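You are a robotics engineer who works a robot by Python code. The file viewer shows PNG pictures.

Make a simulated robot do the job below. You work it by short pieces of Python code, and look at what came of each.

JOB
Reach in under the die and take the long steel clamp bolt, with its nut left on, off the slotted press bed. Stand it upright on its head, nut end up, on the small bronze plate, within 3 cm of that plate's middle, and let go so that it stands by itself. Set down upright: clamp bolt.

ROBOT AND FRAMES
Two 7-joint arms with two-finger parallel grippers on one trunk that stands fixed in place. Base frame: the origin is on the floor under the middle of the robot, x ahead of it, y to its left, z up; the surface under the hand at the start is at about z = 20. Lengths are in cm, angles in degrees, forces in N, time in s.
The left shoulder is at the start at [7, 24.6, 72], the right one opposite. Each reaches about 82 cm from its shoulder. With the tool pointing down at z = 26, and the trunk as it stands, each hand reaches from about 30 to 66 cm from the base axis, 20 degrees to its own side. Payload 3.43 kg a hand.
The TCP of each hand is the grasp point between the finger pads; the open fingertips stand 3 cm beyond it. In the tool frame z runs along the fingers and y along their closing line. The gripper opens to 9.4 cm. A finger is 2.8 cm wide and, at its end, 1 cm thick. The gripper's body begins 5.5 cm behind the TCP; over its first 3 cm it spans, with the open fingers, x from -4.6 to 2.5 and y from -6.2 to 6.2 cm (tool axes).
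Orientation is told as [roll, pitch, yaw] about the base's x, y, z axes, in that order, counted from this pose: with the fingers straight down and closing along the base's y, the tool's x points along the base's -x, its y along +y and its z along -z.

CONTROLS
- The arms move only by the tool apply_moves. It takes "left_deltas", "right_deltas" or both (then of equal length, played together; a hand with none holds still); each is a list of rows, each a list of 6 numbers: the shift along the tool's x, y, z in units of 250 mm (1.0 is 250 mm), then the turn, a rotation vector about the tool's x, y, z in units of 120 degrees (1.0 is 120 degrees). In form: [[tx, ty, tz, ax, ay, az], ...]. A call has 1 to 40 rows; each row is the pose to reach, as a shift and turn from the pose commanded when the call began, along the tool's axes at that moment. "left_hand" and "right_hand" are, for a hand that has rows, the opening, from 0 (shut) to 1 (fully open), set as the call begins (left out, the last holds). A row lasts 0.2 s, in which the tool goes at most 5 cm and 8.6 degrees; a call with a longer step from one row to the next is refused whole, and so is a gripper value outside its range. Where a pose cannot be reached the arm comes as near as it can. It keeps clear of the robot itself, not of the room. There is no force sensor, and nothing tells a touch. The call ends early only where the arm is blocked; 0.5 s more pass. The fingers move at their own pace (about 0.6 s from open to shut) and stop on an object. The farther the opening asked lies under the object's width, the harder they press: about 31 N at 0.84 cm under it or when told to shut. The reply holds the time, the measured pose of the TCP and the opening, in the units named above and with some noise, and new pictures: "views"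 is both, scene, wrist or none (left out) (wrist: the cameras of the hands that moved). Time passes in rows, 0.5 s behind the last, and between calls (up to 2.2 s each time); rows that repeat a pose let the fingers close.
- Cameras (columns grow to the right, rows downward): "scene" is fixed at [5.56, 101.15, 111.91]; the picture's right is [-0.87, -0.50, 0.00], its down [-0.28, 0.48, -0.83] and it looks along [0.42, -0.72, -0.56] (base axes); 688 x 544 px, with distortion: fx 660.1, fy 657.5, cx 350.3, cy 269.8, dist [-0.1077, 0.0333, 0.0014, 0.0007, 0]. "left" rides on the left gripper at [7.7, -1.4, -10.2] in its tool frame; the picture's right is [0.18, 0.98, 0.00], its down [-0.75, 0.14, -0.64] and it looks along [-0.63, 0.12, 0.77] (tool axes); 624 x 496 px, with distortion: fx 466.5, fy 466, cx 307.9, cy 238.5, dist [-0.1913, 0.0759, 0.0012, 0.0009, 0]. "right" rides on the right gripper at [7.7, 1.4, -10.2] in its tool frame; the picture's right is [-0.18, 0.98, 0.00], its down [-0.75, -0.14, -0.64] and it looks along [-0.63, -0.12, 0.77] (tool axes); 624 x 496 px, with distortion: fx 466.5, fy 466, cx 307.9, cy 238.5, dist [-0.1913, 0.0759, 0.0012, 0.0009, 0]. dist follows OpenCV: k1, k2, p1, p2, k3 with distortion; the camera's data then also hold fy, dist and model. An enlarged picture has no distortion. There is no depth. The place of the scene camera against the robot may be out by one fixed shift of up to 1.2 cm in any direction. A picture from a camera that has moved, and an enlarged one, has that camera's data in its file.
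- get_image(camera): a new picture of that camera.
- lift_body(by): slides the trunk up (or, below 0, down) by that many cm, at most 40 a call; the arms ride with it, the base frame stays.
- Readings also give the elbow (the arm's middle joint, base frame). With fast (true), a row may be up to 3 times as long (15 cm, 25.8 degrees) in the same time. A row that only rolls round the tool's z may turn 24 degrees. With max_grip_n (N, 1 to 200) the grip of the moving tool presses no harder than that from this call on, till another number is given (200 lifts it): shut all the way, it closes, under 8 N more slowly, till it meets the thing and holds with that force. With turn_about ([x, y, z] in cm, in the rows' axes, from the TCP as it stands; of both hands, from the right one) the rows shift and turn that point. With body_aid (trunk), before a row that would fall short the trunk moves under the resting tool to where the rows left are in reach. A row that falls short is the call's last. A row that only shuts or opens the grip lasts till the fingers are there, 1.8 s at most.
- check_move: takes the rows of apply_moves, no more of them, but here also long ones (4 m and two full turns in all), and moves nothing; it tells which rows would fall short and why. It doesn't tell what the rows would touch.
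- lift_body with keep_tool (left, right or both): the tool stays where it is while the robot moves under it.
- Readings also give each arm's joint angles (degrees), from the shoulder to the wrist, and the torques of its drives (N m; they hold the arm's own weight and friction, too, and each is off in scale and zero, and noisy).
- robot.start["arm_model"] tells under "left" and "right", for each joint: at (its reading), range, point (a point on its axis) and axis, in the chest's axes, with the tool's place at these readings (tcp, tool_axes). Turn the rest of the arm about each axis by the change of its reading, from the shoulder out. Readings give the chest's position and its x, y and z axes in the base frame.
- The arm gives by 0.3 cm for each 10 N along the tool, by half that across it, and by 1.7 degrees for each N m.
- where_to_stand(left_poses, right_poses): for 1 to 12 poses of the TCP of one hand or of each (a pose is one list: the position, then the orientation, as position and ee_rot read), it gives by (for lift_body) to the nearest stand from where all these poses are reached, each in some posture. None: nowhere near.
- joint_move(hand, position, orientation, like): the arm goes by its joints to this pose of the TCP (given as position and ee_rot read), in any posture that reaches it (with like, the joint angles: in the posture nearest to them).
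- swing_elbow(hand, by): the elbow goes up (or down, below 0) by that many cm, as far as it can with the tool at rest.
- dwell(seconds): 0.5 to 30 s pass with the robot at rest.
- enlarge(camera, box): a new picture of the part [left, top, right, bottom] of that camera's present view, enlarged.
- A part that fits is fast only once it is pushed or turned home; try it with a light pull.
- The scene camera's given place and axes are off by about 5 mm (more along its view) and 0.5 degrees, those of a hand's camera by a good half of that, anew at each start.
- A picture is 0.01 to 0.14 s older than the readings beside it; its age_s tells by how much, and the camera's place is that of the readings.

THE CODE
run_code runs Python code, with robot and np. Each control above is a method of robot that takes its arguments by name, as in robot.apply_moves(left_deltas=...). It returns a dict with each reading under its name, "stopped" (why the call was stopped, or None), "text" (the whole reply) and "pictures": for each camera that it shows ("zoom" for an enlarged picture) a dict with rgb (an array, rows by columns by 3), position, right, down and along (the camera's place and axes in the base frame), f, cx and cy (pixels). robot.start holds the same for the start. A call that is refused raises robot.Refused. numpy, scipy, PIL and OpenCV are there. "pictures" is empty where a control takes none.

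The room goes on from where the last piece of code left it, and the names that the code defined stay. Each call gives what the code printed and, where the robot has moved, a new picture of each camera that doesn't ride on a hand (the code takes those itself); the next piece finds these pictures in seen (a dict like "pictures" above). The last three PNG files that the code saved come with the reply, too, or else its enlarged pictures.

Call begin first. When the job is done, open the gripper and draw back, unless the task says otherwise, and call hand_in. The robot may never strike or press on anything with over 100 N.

Request:
begin()

```text
The code runs in /workdir/runs/start0.
t: 0.0
left_position: [42.55, 37.57, 59.52]
left_ee_rot: [0.0, 0.0, -0.1]
left_opening: 9.4
left_joint angles: [165.9, 10.4, -17.3, 115.6, 7.6, -56.0, 0.4]
left_joint torques: [9.86, -4.75, 0.02, -5.27, 0.07, -0.15, 0.18]
left_elbow: [16.94, 30.59, 98.96]
right_position: [35.88, -0.74, 61.74]
right_ee_rot: [0.0, 0.0, 0.0]
right_opening: 9.39
right_joint angles: [122.8, 23.5, 76.1, 115.8, 89.6, 93.2, -122.3]
right_joint torques: [12.39, 0.89, 6.47, -3.58, -0.08, -0.05, -0.02]
right_elbow: [30.79, -33.52, 86.36]
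trunk travel left (down, up): [-30.0, 54.0]
chest position: [0.07, 0.01, 71.9]
chest axes: [[1.0, -0.0002, 0.0], [0.0002, 1.0, -0.0001], [0.0, 0.0001, 1.0]]
at 0 s; pictures: scene
```

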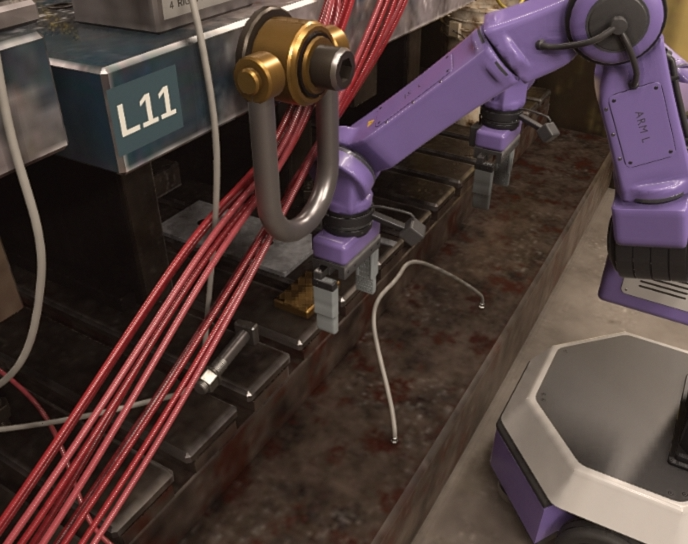

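```python
from PIL import Image
import json
print(robot.start.keys())
print(robot.start['arm_model'])
def save(p,name): Image.fromarray(p['rgb']).save(name)
for c in ['left','right']:
    r=robot.get_image(camera=c); p=r['pictures'][c]; save(p,c+'.png')
    print({k:v for k,v in p.items() if k!='rgb'})
r=robot.enlarge(camera='scene',box=[150,230,380,420]); save(r['pictures']['zoom'],'z.png')
print({k:v for k,v in r['pictures']['zoom'].items() if k!='rgb'})
```

```text
dict_keys(['stopped', 'text', 't', 'left_position', 'left_ee_rot', 'left_opening', 'left_joint angles', 'left_joint torques', 'left_elbow', 'right_position', 'right_ee_rot', 'right_opening', 'right_joint angles', 'right_joint torques', 'right_elbow', 'trunk travel left (down, up)', 'chest position', 'chest axes', 'pictures', 'arm_model'])
{'left': {'at': [165.87, 10.37, -17.32, 115.65, 7.59, -55.96, 0.37], 'range': [[-66.0, 170.0], [-23.0, 147.0], [-147.0, 147.0], [2.0, 144.0], [-164.0, 164.0], [-164.0, 164.0], [-172.0, 172.0]], 'point': [[7.0, 17.7, 0.01], [7.0, 24.62, 0.01], [9.09, 26.19, 8.29], [16.66, 30.71, 26.78], [26.17, 33.55, 21.8], [42.52, 37.78, 6.56], [42.52, 37.79, 1.06]], 'axis': [[0.0, -1.0, -0.0001], [-0.9697, 0.0, 0.2442], [-0.2402, -0.18, -0.9539], [-0.3306, 0.9391, -0.094], [-0.7188, -0.186, 0.6699], [-0.0057, -0.866, 0.5], [0.0, -0.0002, 1.0]], 'slides': [False, False, False, False, False, False, False], 'tcp': [42.52, 37.79, -12.44], 'tool_axes': [[-1.0, 0.0001, 0.0], [0.0001, 1.0, 0.0002], [0.0, 0.0002, -1.0]]}, 'right': {'at': [122.82, 23.55, 76.12, 115.78, 89.57, 93.19, -122.3], 'range': [[-66.0, 170.0], [-23.0, 147.0], [-147.0, 147.0], [2.0, 144.0], [-164.0, 164.0], [-164.0, 164.0], [-172.0, 172.0]], 'point': [[7.0, -17.71, 0.01], [7.0, -24.63, 0.01], [13.69, -28.1, 4.32], [30.66,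 -33.56, 14.42], [34.11, -23.04, 13.53], [35.83, -0.86, 8.79], [35.83, -0.86, 3.29]], 'axis': [[0.0, -1.0, -0.0001], [0.542, 0.0, -0.8404], [0.7704, -0.3995, 0.4969], [-0.4457, 0.2198, 0.8678], [0.0755, 0.9752, -0.2082], [-0.7318, 0.4627, -0.5005], [0.0005, 0.0001, -1.0]], 'slides': [False, False, False, False, False, False, False], 'tcp': [35.84, -0.86, -10.21], 'tool_axes': [[-1.0, -0.0001, -0.0005], [-0.0001, 1.0, 0.0001], [0.0005, 0.0001, -1.0]]}}
{'position': array([34.68, 36.28, 69.68]), 'right': array([-0.1835,  0.9831, -0.    ]), 'down': array([0.754 , 0.1407, 0.6416]), 'along': array([ 0.6307,  0.1178, -0.767 ]), 'f': 466.5, 'cx': 307.9, 'cy': 238.5, 'fy': 466.0, 'dist': array([-0.1913,  0.0759,  0.0012,  0.0009,  0.    ]), 'model': 'radial', 'age_s': 0.031}
{'position': array([28.21,  0.64, 71.94]), 'right': array([ 1.841e-01,  9.829e-01, -4.000e-04]), 'down': array([ 0.754 , -0.1409,  0.6416]), 'along': array([ 0.6306, -0.1184, -0.767 ]), 'f': 466.5, 'cx': 307.9, 'cy': 238.5, 'fy': 466.0, 'dist': array([-0.1913,  0.0759,  0.0012,  0.0009,  0.    ]), 'model': 'radial', 'age_s': 0.036}
{'position': array([  5.56, 101.15, 111.91]), 'right': array([-0.8655, -0.5009,  0.    ]), 'down': array([-0.2789,  0.4818, -0.8307]), 'along': array([ 0.4162, -0.719 , -0.5567]), 'f': 1848.0, 'cx': 586.8, 'cy': 113.1, 'age_s': 0.02}
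at 0 s; pictures: left.png, right.png, z.png
```

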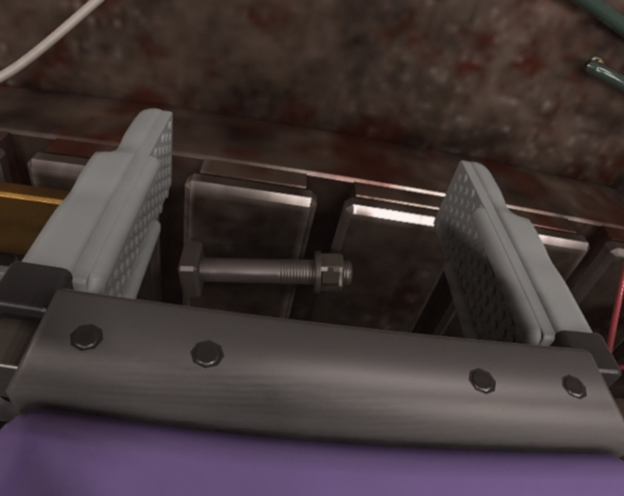

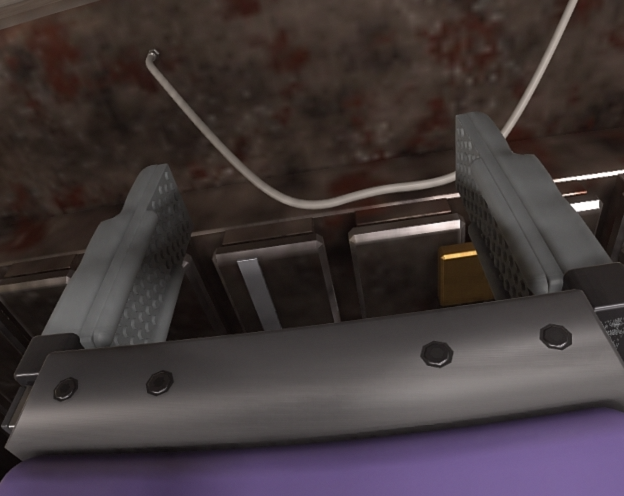

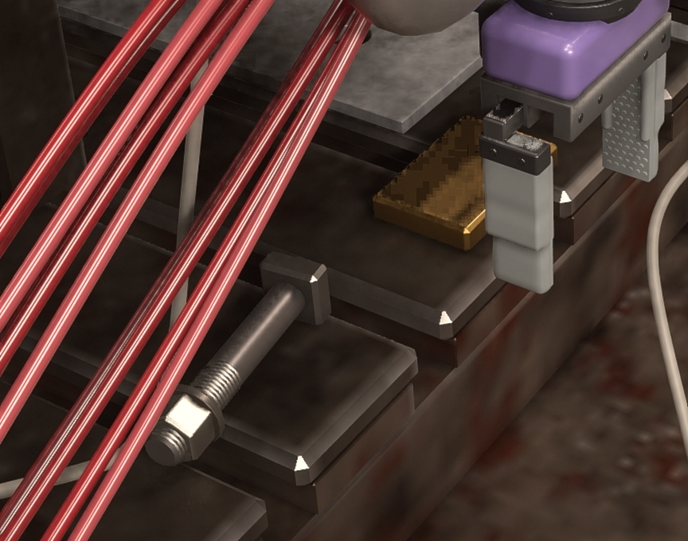

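```python
import cv2
from scipy.spatial.transform import Rotation as Rot
np.set_printoptions(precision=2,suppress=True)
def ray(p,uv):
    K=np.array([[p['f'],0,p['cx']],[0,p.get('fy',p['f']),p['cy']],[0,0,1.]])
    d=p.get('dist',None)
    if d is None: d=np.zeros(5)
    n=cv2.undistortPointsIter(np.array([[uv]],float),K,np.array(d,float),None,None,(3,100,1e-9))[0,0]
    v=n[0]*np.array(p['right'])+n[1]*np.array(p['down'])+np.array(p['along'])
    return np.array(p['position'],float),v/np.linalg.norm(v)
def proj(p,X):
    X=np.atleast_2d(np.array(X,float))-np.array(p['position'])
    c=np.stack([X@np.array(p['right']),X@np.array(p['down']),X@np.array(p['along'])],1)
    K=np.array([[p['f'],0,p['cx']],[0,p.get('fy',p['f']),p['cy']],[0,0,1.]])
    d=p.get('dist',None)
    if d is None: d=np.zeros(5)
    return cv2.projectPoints(c,np.zeros(3),np.zeros(3),K,np.array(d,float))[0][:,0]
def tri(*obs):
    A=np.zeros((3,3));b=np.zeros(3);rs=[ray(p,uv) for p,uv in obs]
    for o,v in rs:
        M=np.eye(3)-np.outer(v,v);A+=M;b+=M@o
    X=np.linalg.solve(A,b)
    return X,np.array([np.linalg.norm(np.cross(X-o,v)) for o,v in rs])
def onz(p,uv,z):
    o,v=ray(p,uv);return o+v*(z-o[2])/v[2]
L0=robot.get_image(camera='left')['pictures']['left']
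R0=robot.get_image(camera='right')['pictures']['right']
S0=robot.get_image(camera='scene')['pictures']['scene']
Z0=r['pictures']['zoom']
print('tip',tri((L0,(350,272)),(Z0,(165,450))))
print('nut',tri((L0,(329,272)),(Z0,(190,422))))
print('head',tri((L0,(191,269)),(Z0,(296,289))))
print('plate',tri((R0,(442,256)),(Z0,(557,148))))
print('wire end',tri((R0,(153,54)),(S0,(482,305))))
Image.fromarray(S0['rgb']).resize((1376,1088),Image.LANCZOS).save('s.png')
r1=robot.enlarge(camera='scene',box=[0,0,344,272]); save(r1['pictures']['zoom'],'z1.png')
r2=robot.enlarge(camera='scene',box=[300,0,644,272]); save(r2['pictures']['zoom'],'z2.png')
```

```text
tip (array([65.36, 46.22, 36.63]), array([0.03, 0.03]))
nut (array([65.27, 44.07, 37.12]), array([0.01, 0.01]))
head (array([67.92, 30.68, 36.54]), array([0.02, 0.02]))
plate (array([61.88,  8.42, 36.48]), array([0.27, 0.27]))
wire end (array([ 40.43, -19.44,  20.54]), array([0.24, 0.24]))
at 0 s; pictures: s.png, z1.png, z2.png
```

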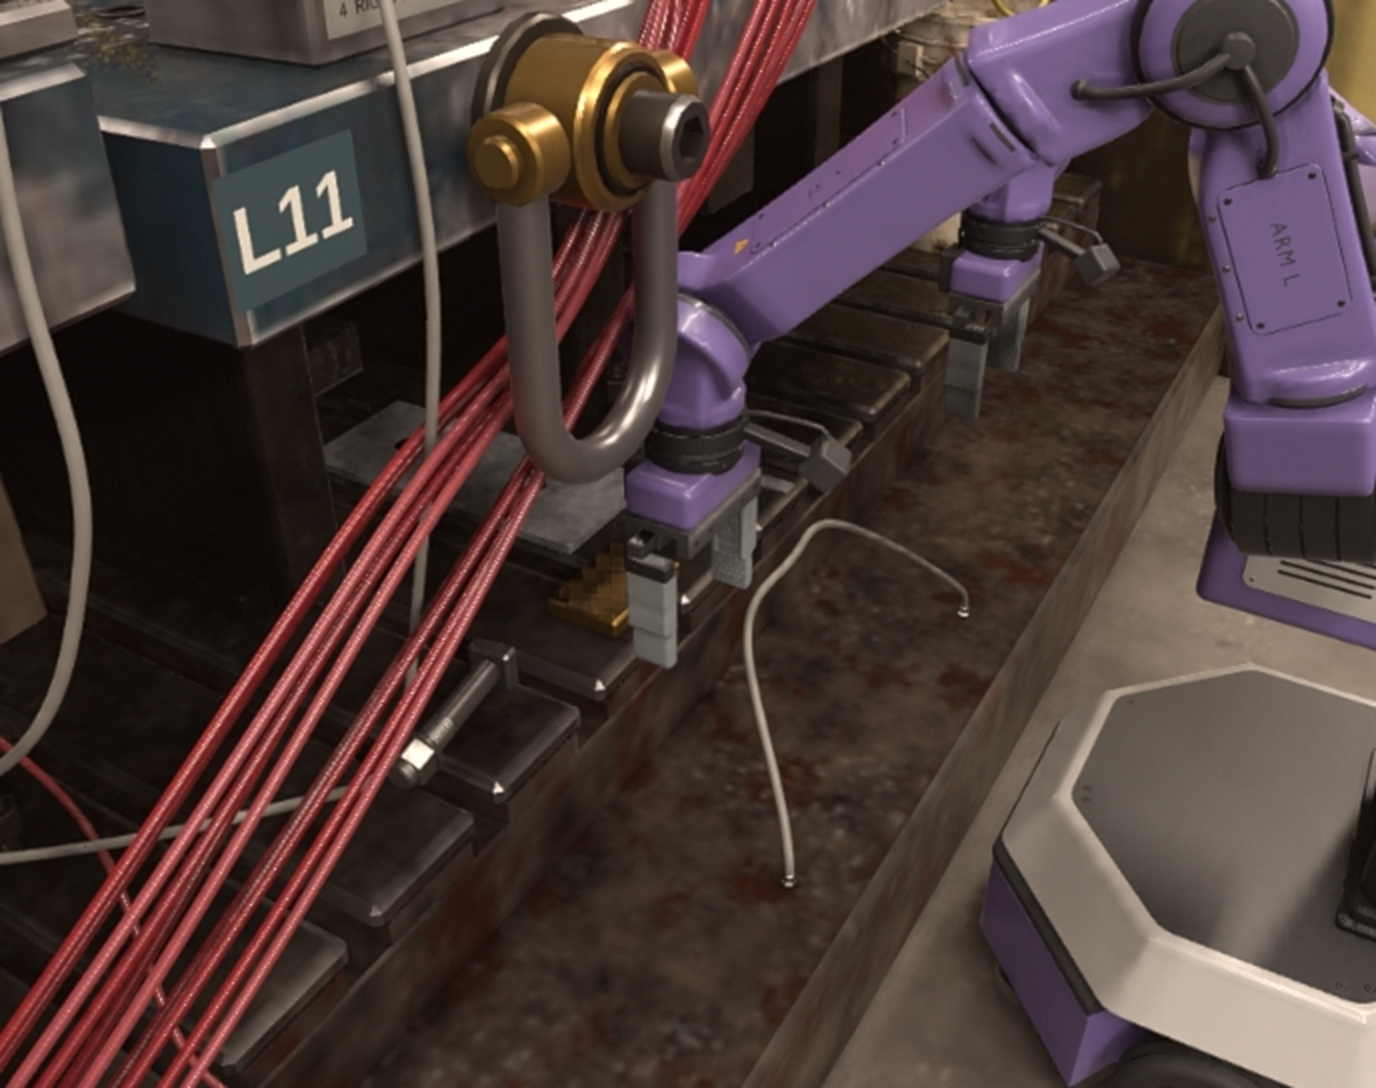

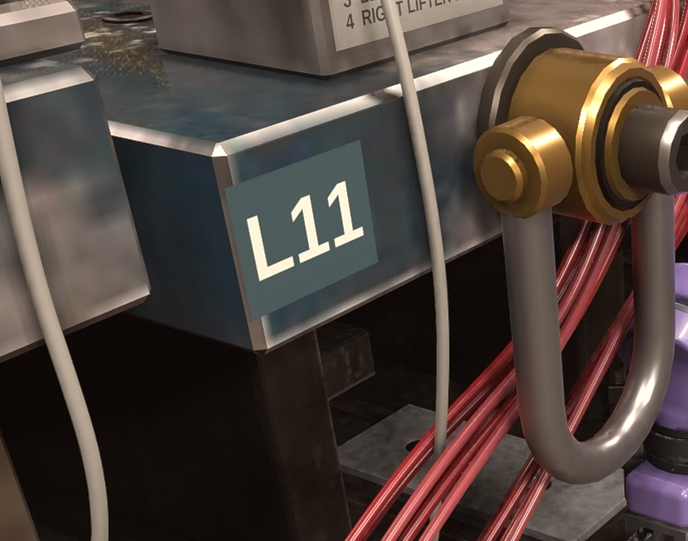

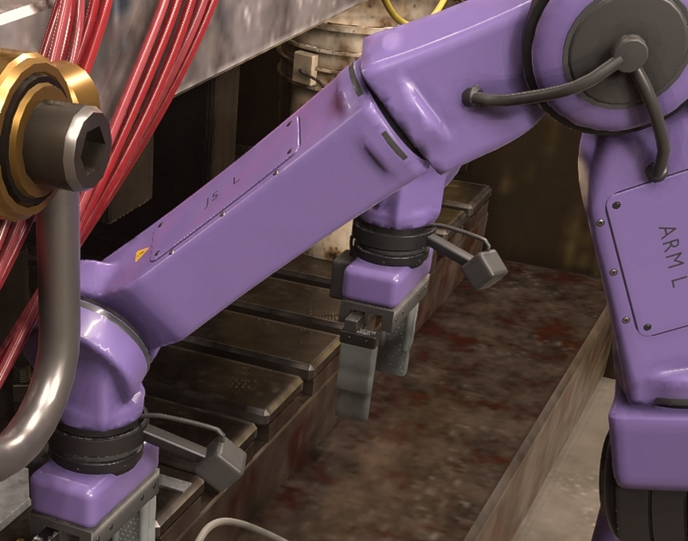

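```python
R00=np.diag([-1.,1,-1])
def Rof(rpy): return Rot.from_euler('xyz',rpy,degrees=True).as_matrix()@R00
def rpyof(R): return Rot.from_matrix(R@R00.T).as_euler('xyz',degrees=True)
def Rzx(z,x):
    z=np.array(z,float);z/=np.linalg.norm(z);x=np.array(x,float);x-=z*(x@z);x/=np.linalg.norm(x)
    return np.stack([x,np.cross(z,x),z],1)
last=robot.start
cmd={h:(np.array(robot.start[h+'_position'],float),Rof(robot.start[h+'_ee_rot'])) for h in ['left','right']}
def meas(h,r=None):
    r=r or last
    return np.array(r[h+'_position'],float),Rof(r[h+'_ee_rot'])
def mkrows(h,wps,step=2.5,ang=6.,start=None):
    p0,Rs=start or cmd[h]; rows=[];poses=[];pa,Ra=p0,Rs
    for pb,Rb in wps:
        pb=np.array(pb,float)
        rv=Rot.from_matrix(Ra.T@Rb).as_rotvec()
        n=max(1,int(np.ceil(max(np.linalg.norm(pb-pa)/step,np.degrees(np.linalg.norm(rv))/ang))))
        for i in range(1,n+1):
            t=i/n;p=pa+(pb-pa)*t;R=Ra@Rot.from_rotvec(rv*t).as_matrix()
            poses.append((p,R))
        pa,Ra=pb,Rb
    return poses
def torows(poses,start):
    p0,Rs=start
    return [list(map(float,np.r_[Rs.T@(p-p0)/25,np.degrees(Rot.from_matrix(Rs.T@R).as_rotvec())/120])) for p,R in poses]
def show(r,h):
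    print(h,'pos',r[h+'_position'],'rot',r[h+'_ee_rot'],'open',r[h+'_opening'],'stopped',r['stopped'])
    print('  q',r[h+'_joint angles'],'tau',r[h+'_joint torques'],'elbow',r[h+'_elbow'],'chest',r['chest position'])
def go(h,wps,step=2.5,ang=6.,hand=None,**kw):
    global last
    poses=mkrows(h,wps,step,ang)
    for i in range(0,len(poses),40):
        ch=poses[i:i+40]
        a={h+'_deltas':torows(ch,cmd[h])}
        if hand is not None: a[h+'_hand']=hand
        r=robot.apply_moves(**a,**kw);last=r
        pm,Rm=meas(h,r)
        e=np.linalg.norm(pm-ch[-1][0]);ea=np.degrees(Rot.from_matrix(Rm.T@ch[-1][1]).magnitude())
        if r['stopped'] or e>1 or ea>3:
            print('OFF',e,ea,r['text']);cmd[h]=(pm,Rm);return r
        cmd[h]=ch[-1]
    show(r,h);print('  err',pm-ch[-1][0],round(ea,2))
    return r
def chk(h,wps,step=5,ang=8.5):
    poses=mkrows(h,wps,step,ang)
    r=robot.check_move(**{h+'_deltas':torows(poses,cmd[h])});print(r['text']);return r
def pic(c,name=None,scale=2):
    p=robot.get_image(camera=c)['pictures'][c]
    im=Image.fromarray(p['rgb']);im.resize((im.width*scale,im.height*scale),Image.LANCZOS).save(name or c+'.png');return p
chk('right',[([36,-1,60],Rof([0,-55,25]))])
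chk('right',[([40,-5,60],Rof([0,-55,40]))])
```

```text
right hand would fall short: row 7, 8 (row 7: joint 4 at its end (1 is at the shoulder); short by 0.2 cm and 5.0 degrees; the last pose is in reach with the trunk moved by -15.0 cm; with body_aid the robot looks for a place from which the rows are in reach)
right hand would fall short: row 7, 8 (row 7: joint 4 at its end (1 is at the shoulder); short by 0.7 cm and 7.0 degrees; the last pose is in reach with the trunk moved by 10.0 cm; with body_aid the robot looks for a place from which the rows are in reach)
at 0 s; pictures: scene
```

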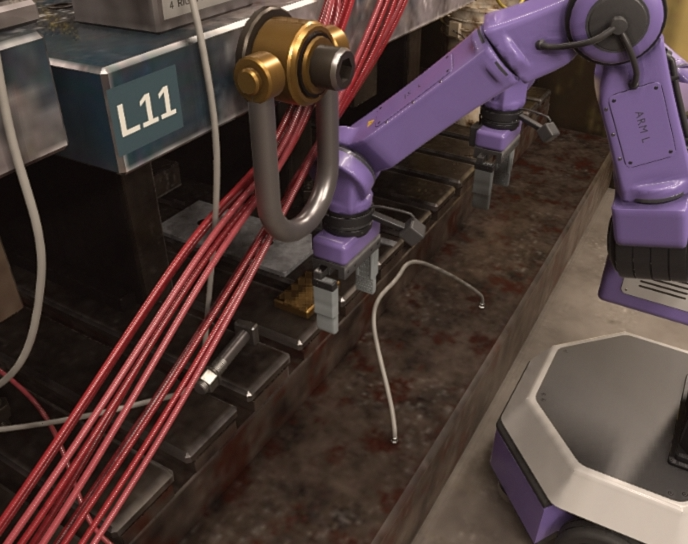

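```python
W=[([41,0,57],Rof([0,-42,20]))]
rr=chk('right',W)
if 'short' not in rr['text']:
    go('right',W)
    R1=pic('right')
```

```text
every row is in reach
right pos [40.94, -0.02, 57.06] rot [0.1, -42.2, 19.9] open 9.39 stopped None
  q [125.9, 24.1, 62.0, 134.7, 39.0, 71.1, -96.7] tau [10.68, 0.98, 5.57, -2.46, -0.7, -0.01, 0.04] elbow [30.0, -34.13, 86.99] chest [0.07, 0.01, 71.9]
  err [-0.06 -0.02  0.06] 0.22
at 2 s; pictures: scene, right.png
```

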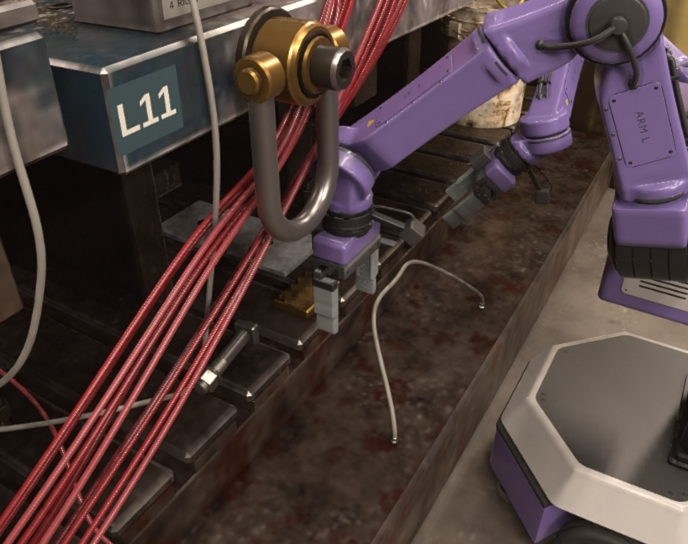

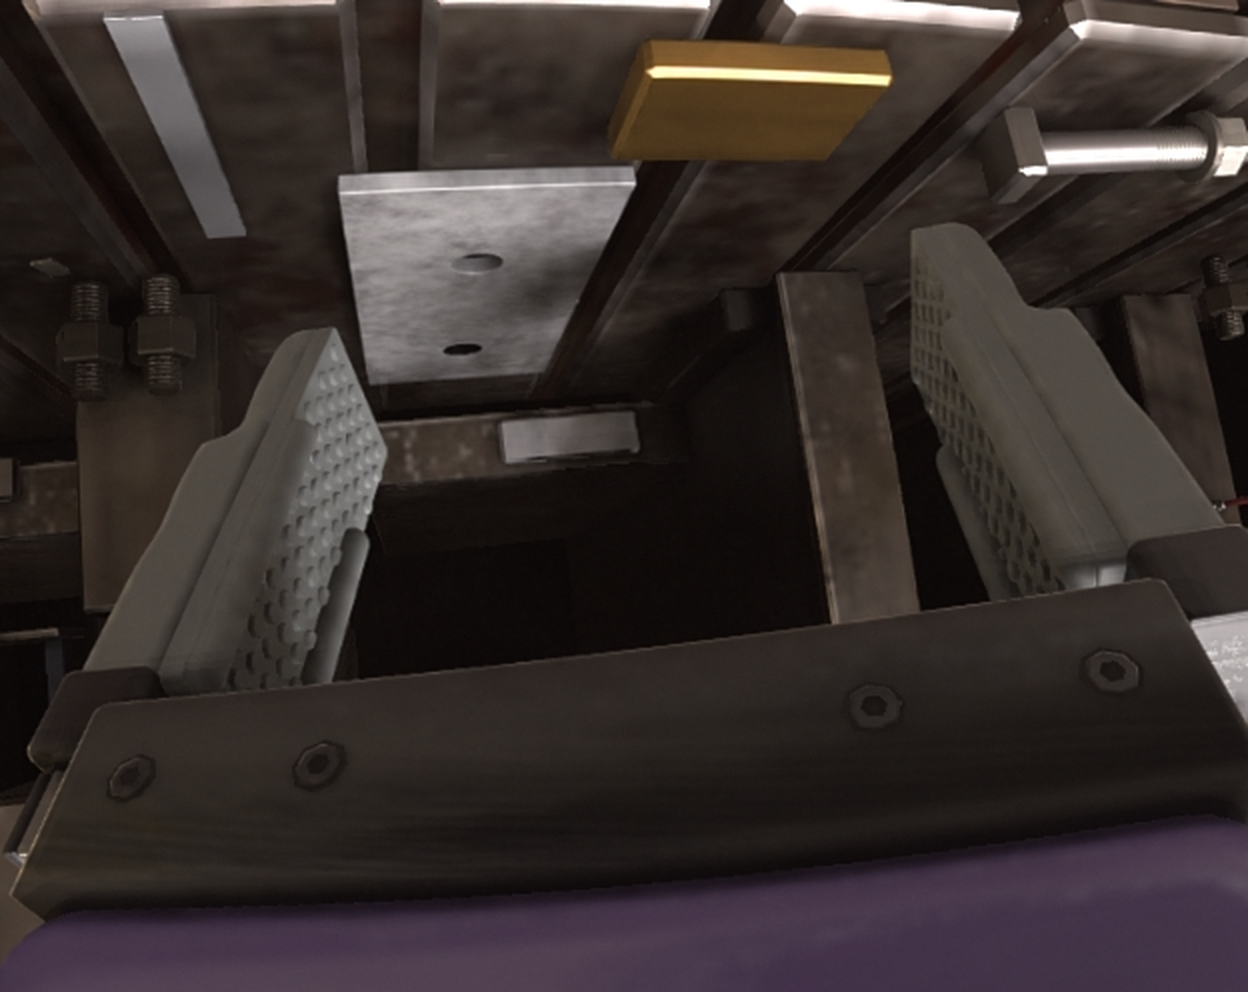

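```python
h2=lambda u,v:(u/2-0.25,v/2-0.25)
print('plate near-left top',tri((R1,h2(888,80)),(Z0,(467,232))))
print('plate far-left top',tri((R1,h2(828,160)),(Z0,(375,199))))
print('plate far-right top',tri((R1,h2(614,158)),(Z0,(470,116))))
print('plate near-right top',tri((R1,h2(650,73)),(R0,(443,257))))
print('head corner',tri((R1,h2(1033,171)),(Z0,(314,279))))
print('bed corner',tri((R1,h2(1078,30)),(Z0,(302,464))))
print('bed corner',tri((R1,h2(793,8)),(Z0,(445,319))))
print('steel plate corner',tri((R1,h2(634,182)),(Z0,(404,124))))
for W in [([43,8,55],Rof([0,-60,50])),([42,8,55],Rof([0,-70,60])),([40,10,52],Rof([0,-75,55])),([42,12,52],Rof([0,-80,65]))]:
    chk('right',[W])
```

```text
plate near-left top (array([62.02, 20.06, 36.94]), array([0.53, 0.53]))
plate far-left top (array([69.33, 20.28, 37.18]), array([0.57, 0.57]))
plate far-right top (array([69.16,  8.58, 37.23]), array([0.53, 0.53]))
plate near-right top (array([60.39,  7.96, 38.67]), array([0.11, 0.11]))
head corner (array([66.38, 30.93, 38.93]), array([0.67, 0.67]))
bed corner (array([64.93, 36.39, 29.42]), array([1.72, 1.72]))
bed corner (array([65.75, 18.97, 28.66]), array([1.97, 1.97]))
steel plate corner (array([73.54, 10.75, 36.33]), array([0.54, 0.54]))
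every row is in reach
every row is in reach
every row is in reach
every row is in reach
at 2 s; pictures: scene
```

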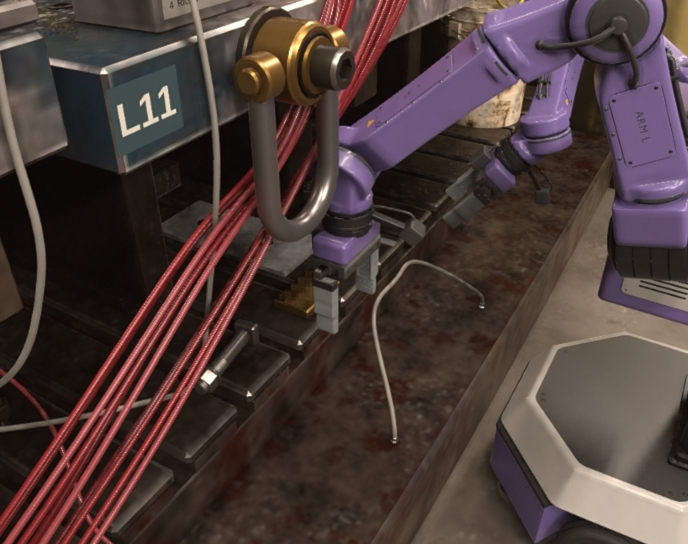

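```python
go('right',[([42,8,55],Rof([0,-70,50]))])
R2=pic('right','r2.png')
go('right',[([41,10,56],Rof([0,-88,50]))])
R3=pic('right','r3.png')
```

```text
right pos [41.96, 8.02, 55.08] rot [-0.2, -69.7, 50.3] open 9.39 stopped None
  q [107.7, 24.9, 56.2, 130.3, -18.4, 55.3, -82.0] tau [11.84, 0.56, 6.67, -0.56, -0.76, 0.05, 0.07] elbow [33.58, -34.67, 78.57] chest [0.09, 0.02, 71.95]
  err [-0.04  0.02  0.08] 0.33
right pos [40.99, 9.88, 56.16] rot [-3.1, -87.9, 53.4] open 9.39 stopped None
  q [94.9, 23.1, 57.3, 127.6, -50.1, 70.3, -79.3] tau [11.95, -0.11, 7.04, 0.82, -0.87, 0.21, -0.03] elbow [34.81, -33.69, 72.69] chest [0.09, 0.01, 71.95]
  err [-0.01 -0.12  0.16] 0.34
at 5 s; pictures: scene, r2.png, r3.png
```

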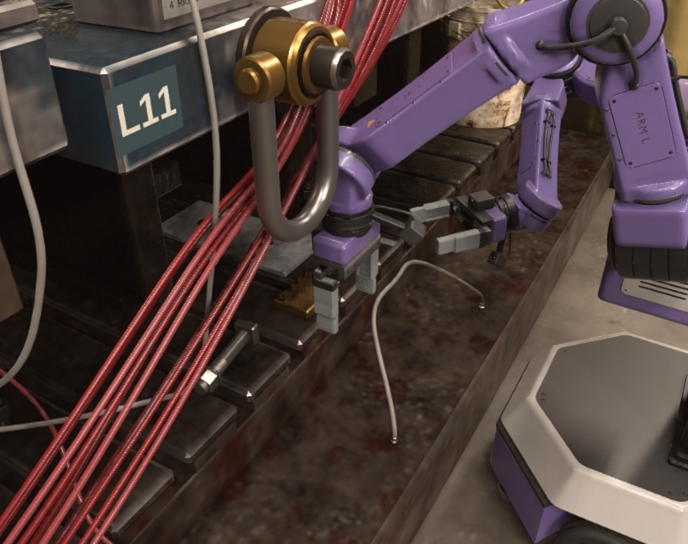

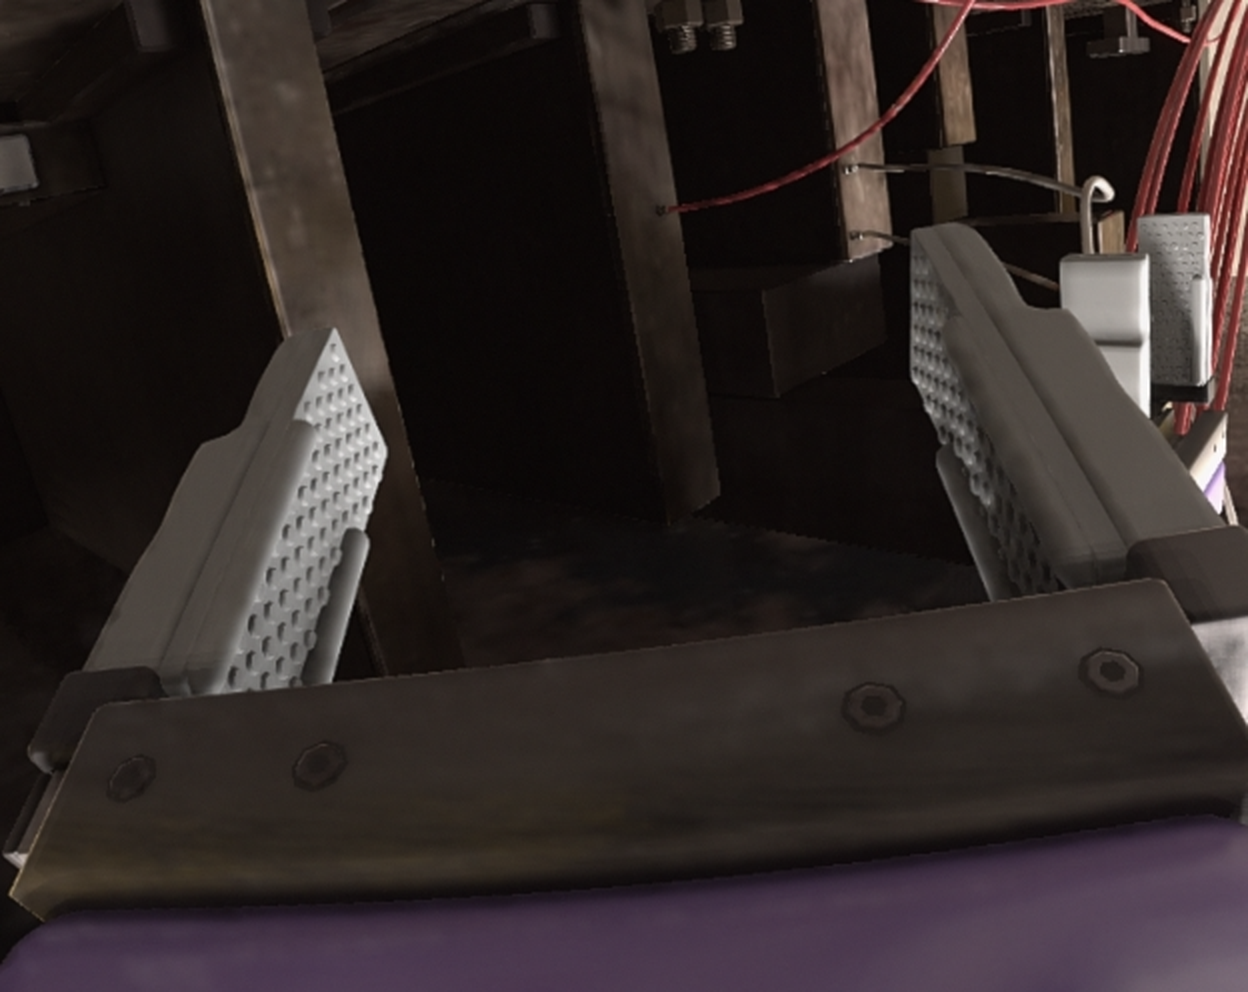

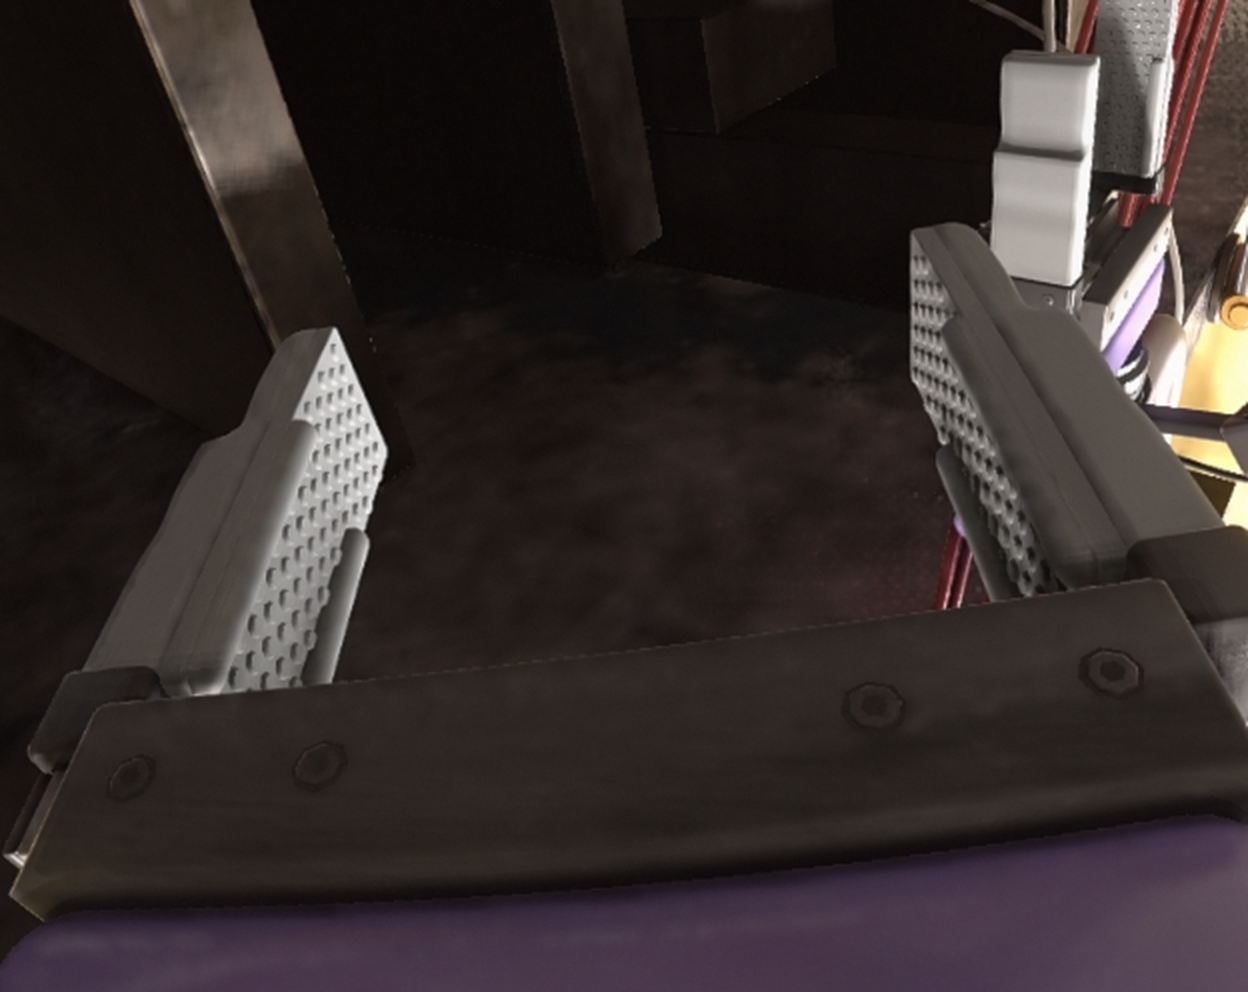

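```python
for uv in [(778,272),(862,272),(1125,296),(1190,296)]: print(onz(R1,h2(*uv),35))
print('block2 top',tri((R2,h2(670,524)),(R3,h2(610,266))),tri((R2,h2(719,496)),(R3,h2(661,236))))
W=[([46,10,54],Rof([0,-72,82]))]
rr=chk('right',W)
if 'short' not in rr['text']:
    go('right',W)
    R4=pic('right','r4.png')
```

```text
[92.72 26.92 35.  ]
[93.16 34.53 35.  ]
[100.64  68.83  35.  ]
[100.95  78.18  35.  ]
block2 top (array([99.6 , 68.12, 90.98]), array([0.11, 0.11])) (array([96.09, 73.03, 89.11]), array([0.19, 0.19]))
every row is in reach
right pos [46.08, 9.96, 54.09] rot [0.2, -71.8, 81.8] open 9.39 stopped None
  q [77.5, 34.9, 83.8, 107.5, -60.6, -13.2, -38.5] tau [14.25, -0.69, 8.71, 1.52, 0.16, 0.58, -0.02] elbow [31.59, -38.88, 66.19] chest [0.03, 0.04, 72.02]
  err [ 0.08 -0.04  0.09] 0.21
at 7 s; pictures: scene, r4.png
```

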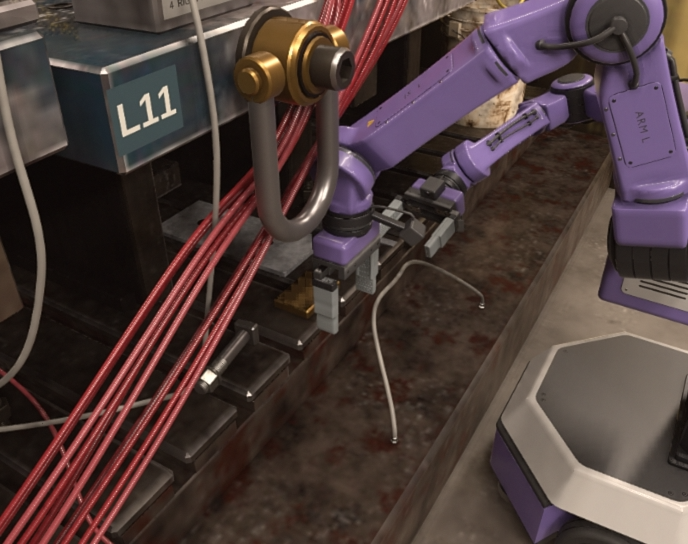

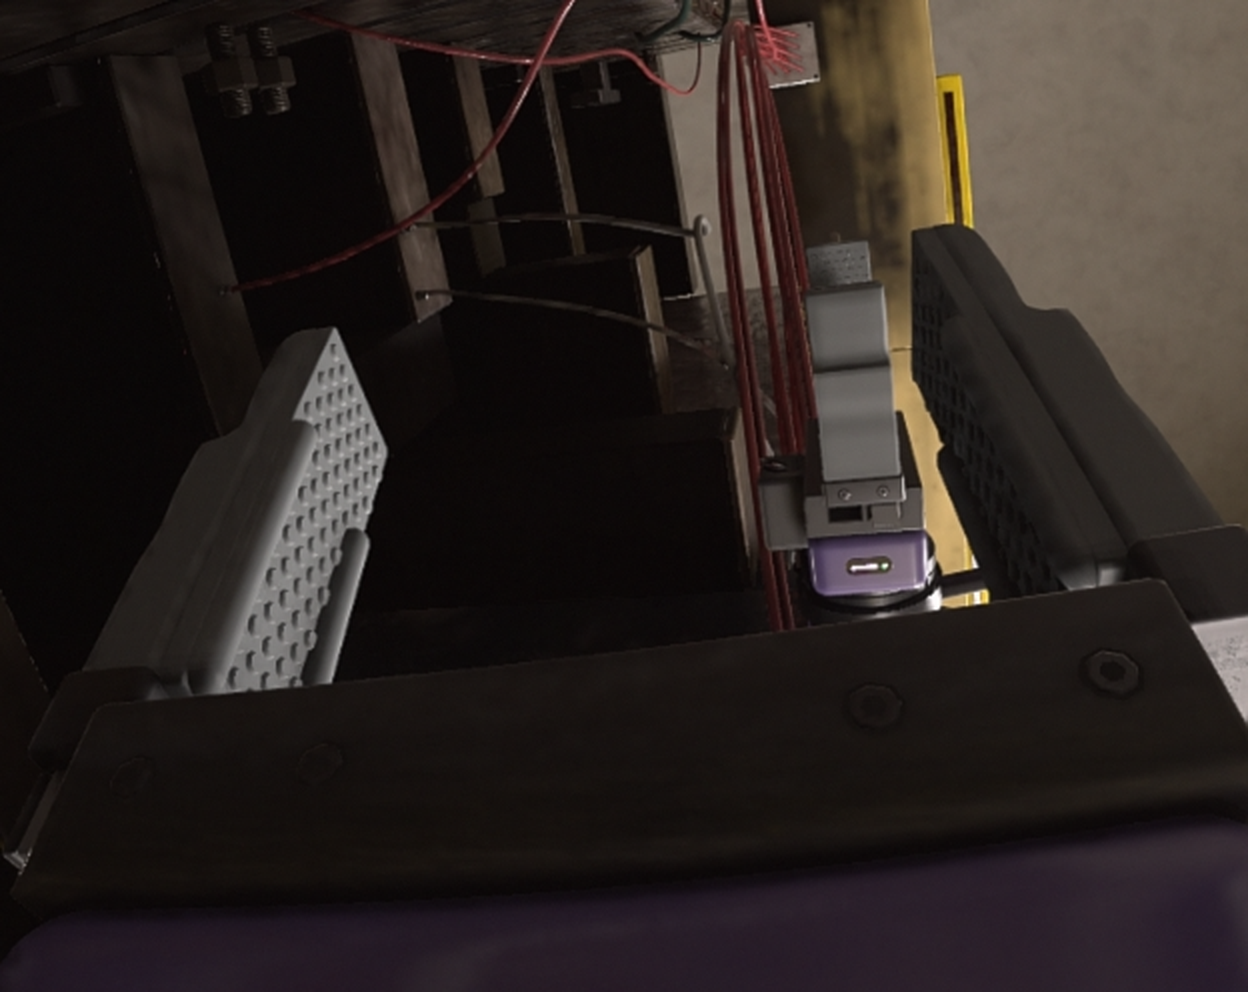

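```python
def onax(p,uv,ax,val):
    o,v=ray(p,uv);return o+v*(val-o[ax])/v[ax]
def curve_match(pa,uva,pb,polyb):
    # ray of a against polyline in b
    best=None
    for i in range(len(polyb)-1):
        for t in np.linspace(0,1,30):
            uv=np.array(polyb[i])*(1-t)+np.array(polyb[i+1])*t
            X,e=tri((pa,uva),(pb,uv))
            if best is None or e[0]<best[1]: best=(X,e[0])
    return best
lowS=[h2(*q) for q in [(190,1088),(300,905),(400,740),(480,585),(545,480),(630,315),(700,200),(810,10)]]
upS=[h2(*q) for q in [(0,1045),(150,830),(300,600),(440,410),(500,345),(580,215),(650,10)]]
for uv in [(720,150),(725,300),(745,450),(770,620)]:
    print('inner',curve_match(R4,h2(*uv),S0,lowS),curve_match(R4,h2(*uv),S0,upS))
for uv in [(790,200),(805,300),(805,440)]:
    print('outer',curve_match(R4,h2(*uv),S0,lowS),curve_match(R4,h2(*uv),S0,upS))
for x in [44,48,52]:
    print(x,[onax(S0,q,0,x).round(0).tolist() for q in lowS])
print('die lower edge')
for z in [80,85,90,92]:
    print(z,onz(S0,h2(245,345),z),onz(S0,h2(500,222),z),onz(S0,h2(930,20),z))
print('ring knob',tri((R3,h2(1236,311)),(S0,h2(686,68))))
print('wire', [curve_match(R0,uv,S0,[h2(*q) for q in [(788,880),(770,760),(748,630),(770,575),(825,523),(900,548),(962,595)]]) for uv in [(200,125),(300,204),(400,187),(450,178),(520,110),(570,10)]])
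```

```text
inner (array([50.25, 69.9 , 53.31]), np.float64(0.005299137929026058)) (array([53.18, 85.88, 55.27]), np.float64(1.7869370867349172))
inner (array([49.88, 56.03, 61.82]), np.float64(0.009004077220658855)) (array([51.96, 73.31, 65.41]), np.float64(0.03448309783798002))
inner (array([48.91, 47.29, 68.68]), np.float64(0.015854149777054606)) (array([50.5 , 60.66, 73.75]), np.float64(0.030255789978566112))
inner (array([47.91, 40.07, 75.4 ]), np.float64(0.05147051491217324)) (array([48.86, 48.23, 80.48]), np.float64(0.026632078152478183))
outer (array([45.77, 74.95, 58.25]), np.float64(0.029869537940297744)) (array([47.75, 87.55, 61.04]), np.float64(2.04243446253992))
outer (array([45.24, 64.72, 64.34]), np.float64(0.010281286062517618)) (array([45.84, 83.72, 68.42]), np.float64(0.031089446457296332))
outer (array([45.8 , 53.44, 70.68]), np.float64(0.04047775391151338)) (array([46.5 , 67.21, 75.87]), np.float64(0.037691551461499676))
44 [[44.0, 83.0, 57.0], [44.0, 74.0, 62.0], [44.0, 66.0, 66.0], [44.0, 58.0, 71.0], [44.0, 52.0, 74.0], [44.0, 43.0, 81.0], [44.0, 35.0, 85.0], [44.0, 21.0, 94.0]]
48 [[48.0, 81.0, 52.0], [48.0, 71.0, 56.0], [48.0, 62.0, 61.0], [48.0, 54.0, 67.0], [48.0, 47.0, 70.0], [48.0, 37.0, 78.0], [48.0, 28.0, 82.0], [48.0, 12.0, 92.0]]
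52 [[52.0, 79.0, 46.0], [52.0, 68.0, 51.0], [52.0, 58.0, 56.0], [52.0, 49.0, 63.0], [52.0, 42.0, 67.0], [52.0, 31.0, 74.0], [52.0, 21.0, 80.0], [52.0, 4.0, 90.0]]
die lower edge
80 [61.96 55.59 80.  ] [61.27 32.61 80.  ] [ 59.82 -43.56  80.  ]
85 [53.12 62.72 85.  ] [52.54 43.35 85.  ] [ 51.32 -20.89  85.  ]
90 [44.28 69.86 90.  ] [43.81 54.09 90.  ] [42.82  1.79 90.  ]
92 [40.75 72.72 92.  ] [40.32 58.39 92.  ] [39.41 10.86 92.  ]
ring knob (array([36.  , 59.53, 89.95]), array([10.33, 10.33]))
wire [(array([ 46.15, -13.56,  30.28]), np.float64(0.005169682543080279)), (array([52.15, -4.61, 37.33]), np.float64(0.28539111929904604)), (array([50.33,  4.18, 40.12]), np.float64(0.0002114183714996169)), (array([46.53,  7.06, 45.39]), np.float64(0.009738840112847758)), (array([40.91, 10.63, 47.77]), np.float64(0.05328885460842955)), (array([42.14, 24.21, 25.63]), np.float64(0.004200507494163376))]
at 7 s; pictures: none, as the robot has not moved
```

```python
def allmatch(pa,uva,pb,polyb):
    L=[]
    for i in range(len(polyb)-1):
        for t in np.linspace(0,1,20,endpoint=False):
            uv=np.array(polyb[i])*(1-t)+np.array(polyb[i+1])*t
            X,e=tri((pa,uva),(pb,uv));L.append((X,e[0]))
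    return [(L[i][0].round(1).tolist(),round(float(L[i][1]),2)) for i in range(1,len(L)-1) if L[i][1]<L[i-1][1] and L[i][1]<=L[i+1][1] and L[i][1]<1.5]
wS=[h2(*q) for q in [(788,880),(783,820),(770,760),(755,690),(748,630),(755,595),(770,575),(795,550),(808,530),(825,523),(860,530),(900,548),(945,573),(962,595),(964,610)]]
for uv in [(160,75),(200,125),(250,178),(300,204),(350,198),(400,187),(450,178),(520,110),(550,55),(570,10)]: print(uv,allmatch(R0,uv,S0,wS))
for uv in [(5,77),(50,42),(95,5)]: print(uv,allmatch(L0,uv,S0,wS))
print(onz(S0,(394,441),20.5))
```

```text
(160, 75) [([41.8, -17.5, 25.5], 0.02)]
(200, 125) [([71.5, -33.6, -28.6], 0.01), ([46.1, -13.5, 30.4], 0.02)]
(250, 178) [([66.3, -16.0, 8.4], 0.06), ([50.8, -9.2, 34.2], 0.03)]
(300, 204) [([54.2, -5.0, 34.9], 0.01), ([53.7, -4.9, 35.7], 0.0)]
(350, 198) [([52.1, -0.1, 38.1], 0.0), ([51.3, -0.0, 39.3], 0.0)]
(400, 187) [([53.5, 4.7, 35.5], 0.0), ([48.3, 3.8, 43.1], 0.01)]
(450, 178) [([52.7, 9.2, 36.5], 0.0), ([46.5, 7.0, 45.4], 0.01)]
(520, 110) [([48.7, 16.8, 32.7], 0.02), ([40.7, 10.5, 48.0], 0.01)]
(550, 55) [([45.1, 20.8, 29.4], 0.02), ([37.4, 11.8, 48.5], 0.05)]
(570, 10) [([42.0, 24.0, 26.1], 0.02), ([35.2, 12.6, 48.5], 0.02)]
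(5, 77) [([50.3, 15.0, 36.2], 0.01), ([42.3, 26.0, 53.4], 0.0)]
(50, 42) [([48.4, 17.2, 32.4], 0.02), ([38.5, 31.0, 59.3], 0.01)]
(95, 5) [([45.6, 20.3, 30.0], 0.01), ([36.6, 33.5, 62.8], 0.0)]
[39.25 27.25 20.5 ]
at 7 s; pictures: none, as the robot has not moved
```

```python
W=[([44,-2,55],Rof([0,-60,55])),([47,-16,53],Rof([0,-48,52]))]
rr=chk('right',W)
if 'short' not in rr['text']:
    go('right',W)
    R5=pic('right','r5.png')
AM=robot.start['arm_model']
def fk(h,q,chest=(0,0,72)):
    m=AM[h];R=np.eye(3);t=np.zeros(3);pts=[]
    for i in range(7):
        a=np.array(m['axis'][i]);a=a/np.linalg.norm(a);p=np.array(m['point'][i])
        pts.append(R@p+t+chest)
        Ri=Rot.from_rotvec(a*np.radians(q[i]-m['at'][i])).as_matrix()
        t=R@(p-Ri@p)+t;R=R@Ri
    return R@np.array(m['tcp'])+t+chest,R@np.array(m['tool_axes']).T,np.array(pts)
print(fk('right',last['right_joint angles'])[0],rpyof(fk('right',last['right_joint angles'])[1]))
from scipy.optimize import least_squares
def ik(h,p,R,q0,chest=(0,0,72),w=0.002):
    lo,hi=np.array(AM[h]['range']).T
    def f(q):
        P,RR,_=fk(h,q,chest)
        return np.r_[P-p,np.degrees(Rot.from_matrix(RR.T@R).as_rotvec())*0.5,w*(q-q0)]
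    s=least_squares(f,np.clip(q0,lo+1,hi-1),bounds=(lo,hi))
    return s.x,np.linalg.norm(s.fun[:6])
bx=np.array([-2.6,15.5,0.]);bx/=np.linalg.norm(bx)
def Rpick(t): 
    n=np.array([bx[1],-bx[0],0]);return Rzx(n*np.sin(np.radians(t))+np.array([0,0,-1])*np.cos(np.radians(t)),bx)
for cz in [72,62,55]:
    q=np.array(last['left_joint angles'],float)
    W=[([42,30,50],Rof([0,0,0])),([48,32,50],Rpick(20)),([58,37,45],Rpick(45)),([66.5,38,37],Rpick(45)),([63,34,48],Rpick(45)),([64,25,52],Rzx([1,0,0],[0,0,1])),([65.5,14,46],Rzx([1,-0.1,0],[0,0,1]))]
    st=cmd['left'];print(cz)
    for w in W:
        for p,R in mkrows('left',[w],5,15,start=st):
            q,e=ik('left',p,R,q,(0,0,cz))
        st=(np.array(w[0],float),w[1]);print(w[0],q.round(0),round(e,2),fk('left',q,(0,0,cz))[2][3].round(0))
```

```text
every row is in reach
right pos [46.82, -16.29, 53.05] rot [0.0, -48.1, 52.1] open 9.39 stopped None
  q [148.3, 47.9, 12.5, 130.2, -41.3, -1.3, -33.9] tau [10.95, -3.97, 5.51, -1.8, -0.11, 0.43, -0.02] elbow [20.02, -46.02, 86.94] chest [0.03, -0.06, 71.72]
  err [-0.18 -0.29  0.05] 0.14
[ 46.92 -16.18  53.37] [ -0.1  -48.11  52.32]
72
[42, 30, 50] [153.   5.  -7. 122.   7. -35.   2.] 0.0 [23. 28. 96.]
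[48, 32, 50] [152.  13.  -6. 123. -40. -13. -49.] 0.0 [23. 31. 96.]
[58, 37, 45] [127.  -3. -19. 109. -33.  32. -63.] 0.0 [32. 24. 87.]
[66.5, 38, 37] [107.   3. -15.  78. -32.  21. -59.] 0.0 [35. 27. 77.]
[63, 34, 48] [129.  -4. -14. 100. -31.  19. -58.] 0.0 [31. 23. 88.]
[64, 25, 52] [ 116.  -23.  -21.  103.  -17.   82. -172.] 3.48 [33. 14. 81.]
[65.5, 14, 46] [ 107.  -23.  -16.   89.  -18.   75. -172.] 7.21 [34. 14. 77.]
62
[42, 30, 50] [166.  -9. -13. 121.  31. -56.  -7.] 0.0 [17. 21. 89.]
[48, 32, 50] [168.   9.  -7. 122.  -9. -30. -69.] 0.0 [16. 30. 89.]
[58, 37, 45] [148.   9. -13. 114. -21.  14. -81.] 0.0 [25. 30. 85.]
[66.5, 38, 37] [125.  11.  -8.  88. -20.  11. -79.] 0.0 [32. 31. 76.]
[63, 34, 48] [146.   4.  -8. 104. -16.   4. -75.] 0.0 [26. 27. 84.]
[64, 25, 52] [ 135.  -23.  -16.  113.  -19.   74. -172.] 1.85 [28. 14. 79.]
[65.5, 14, 46] [ 128.  -23.   -8.  102.  -19.   70. -172.] 5.78 [30. 14. 76.]
55
[42, 30, 50] [169. -22. -22. 117.  48. -76. -11.] 0.0 [15. 15. 81.]
[48, 32, 50] [ 170.  -18.  -20.  118.   46.  -49. -104.] 0.0 [15. 17. 82.]
[58, 37, 45] [ 159.   11.  -11.  114.   35.    2. -133.] 0.0 [20. 31. 80.]
[66.5, 38, 37] [ 136.   15.   -5.   92.   34.    3. -134.] 0.0 [29. 32. 73.]
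[63, 34, 48] [ 154.   -1.  -12.  103.   41.  -10. -122.] 0.0 [22. 25. 80.]
[64, 25, 52] [ 147.  -23.  -13.  116.  -17.   66. -172.] 0.29 [24. 14. 76.]
[65.5, 14, 46] [ 140.  -23.   -5.  108.  -18.   64. -172.] 4.26 [26. 14. 74.]
at 10 s; pictures: scene, r5.png
```

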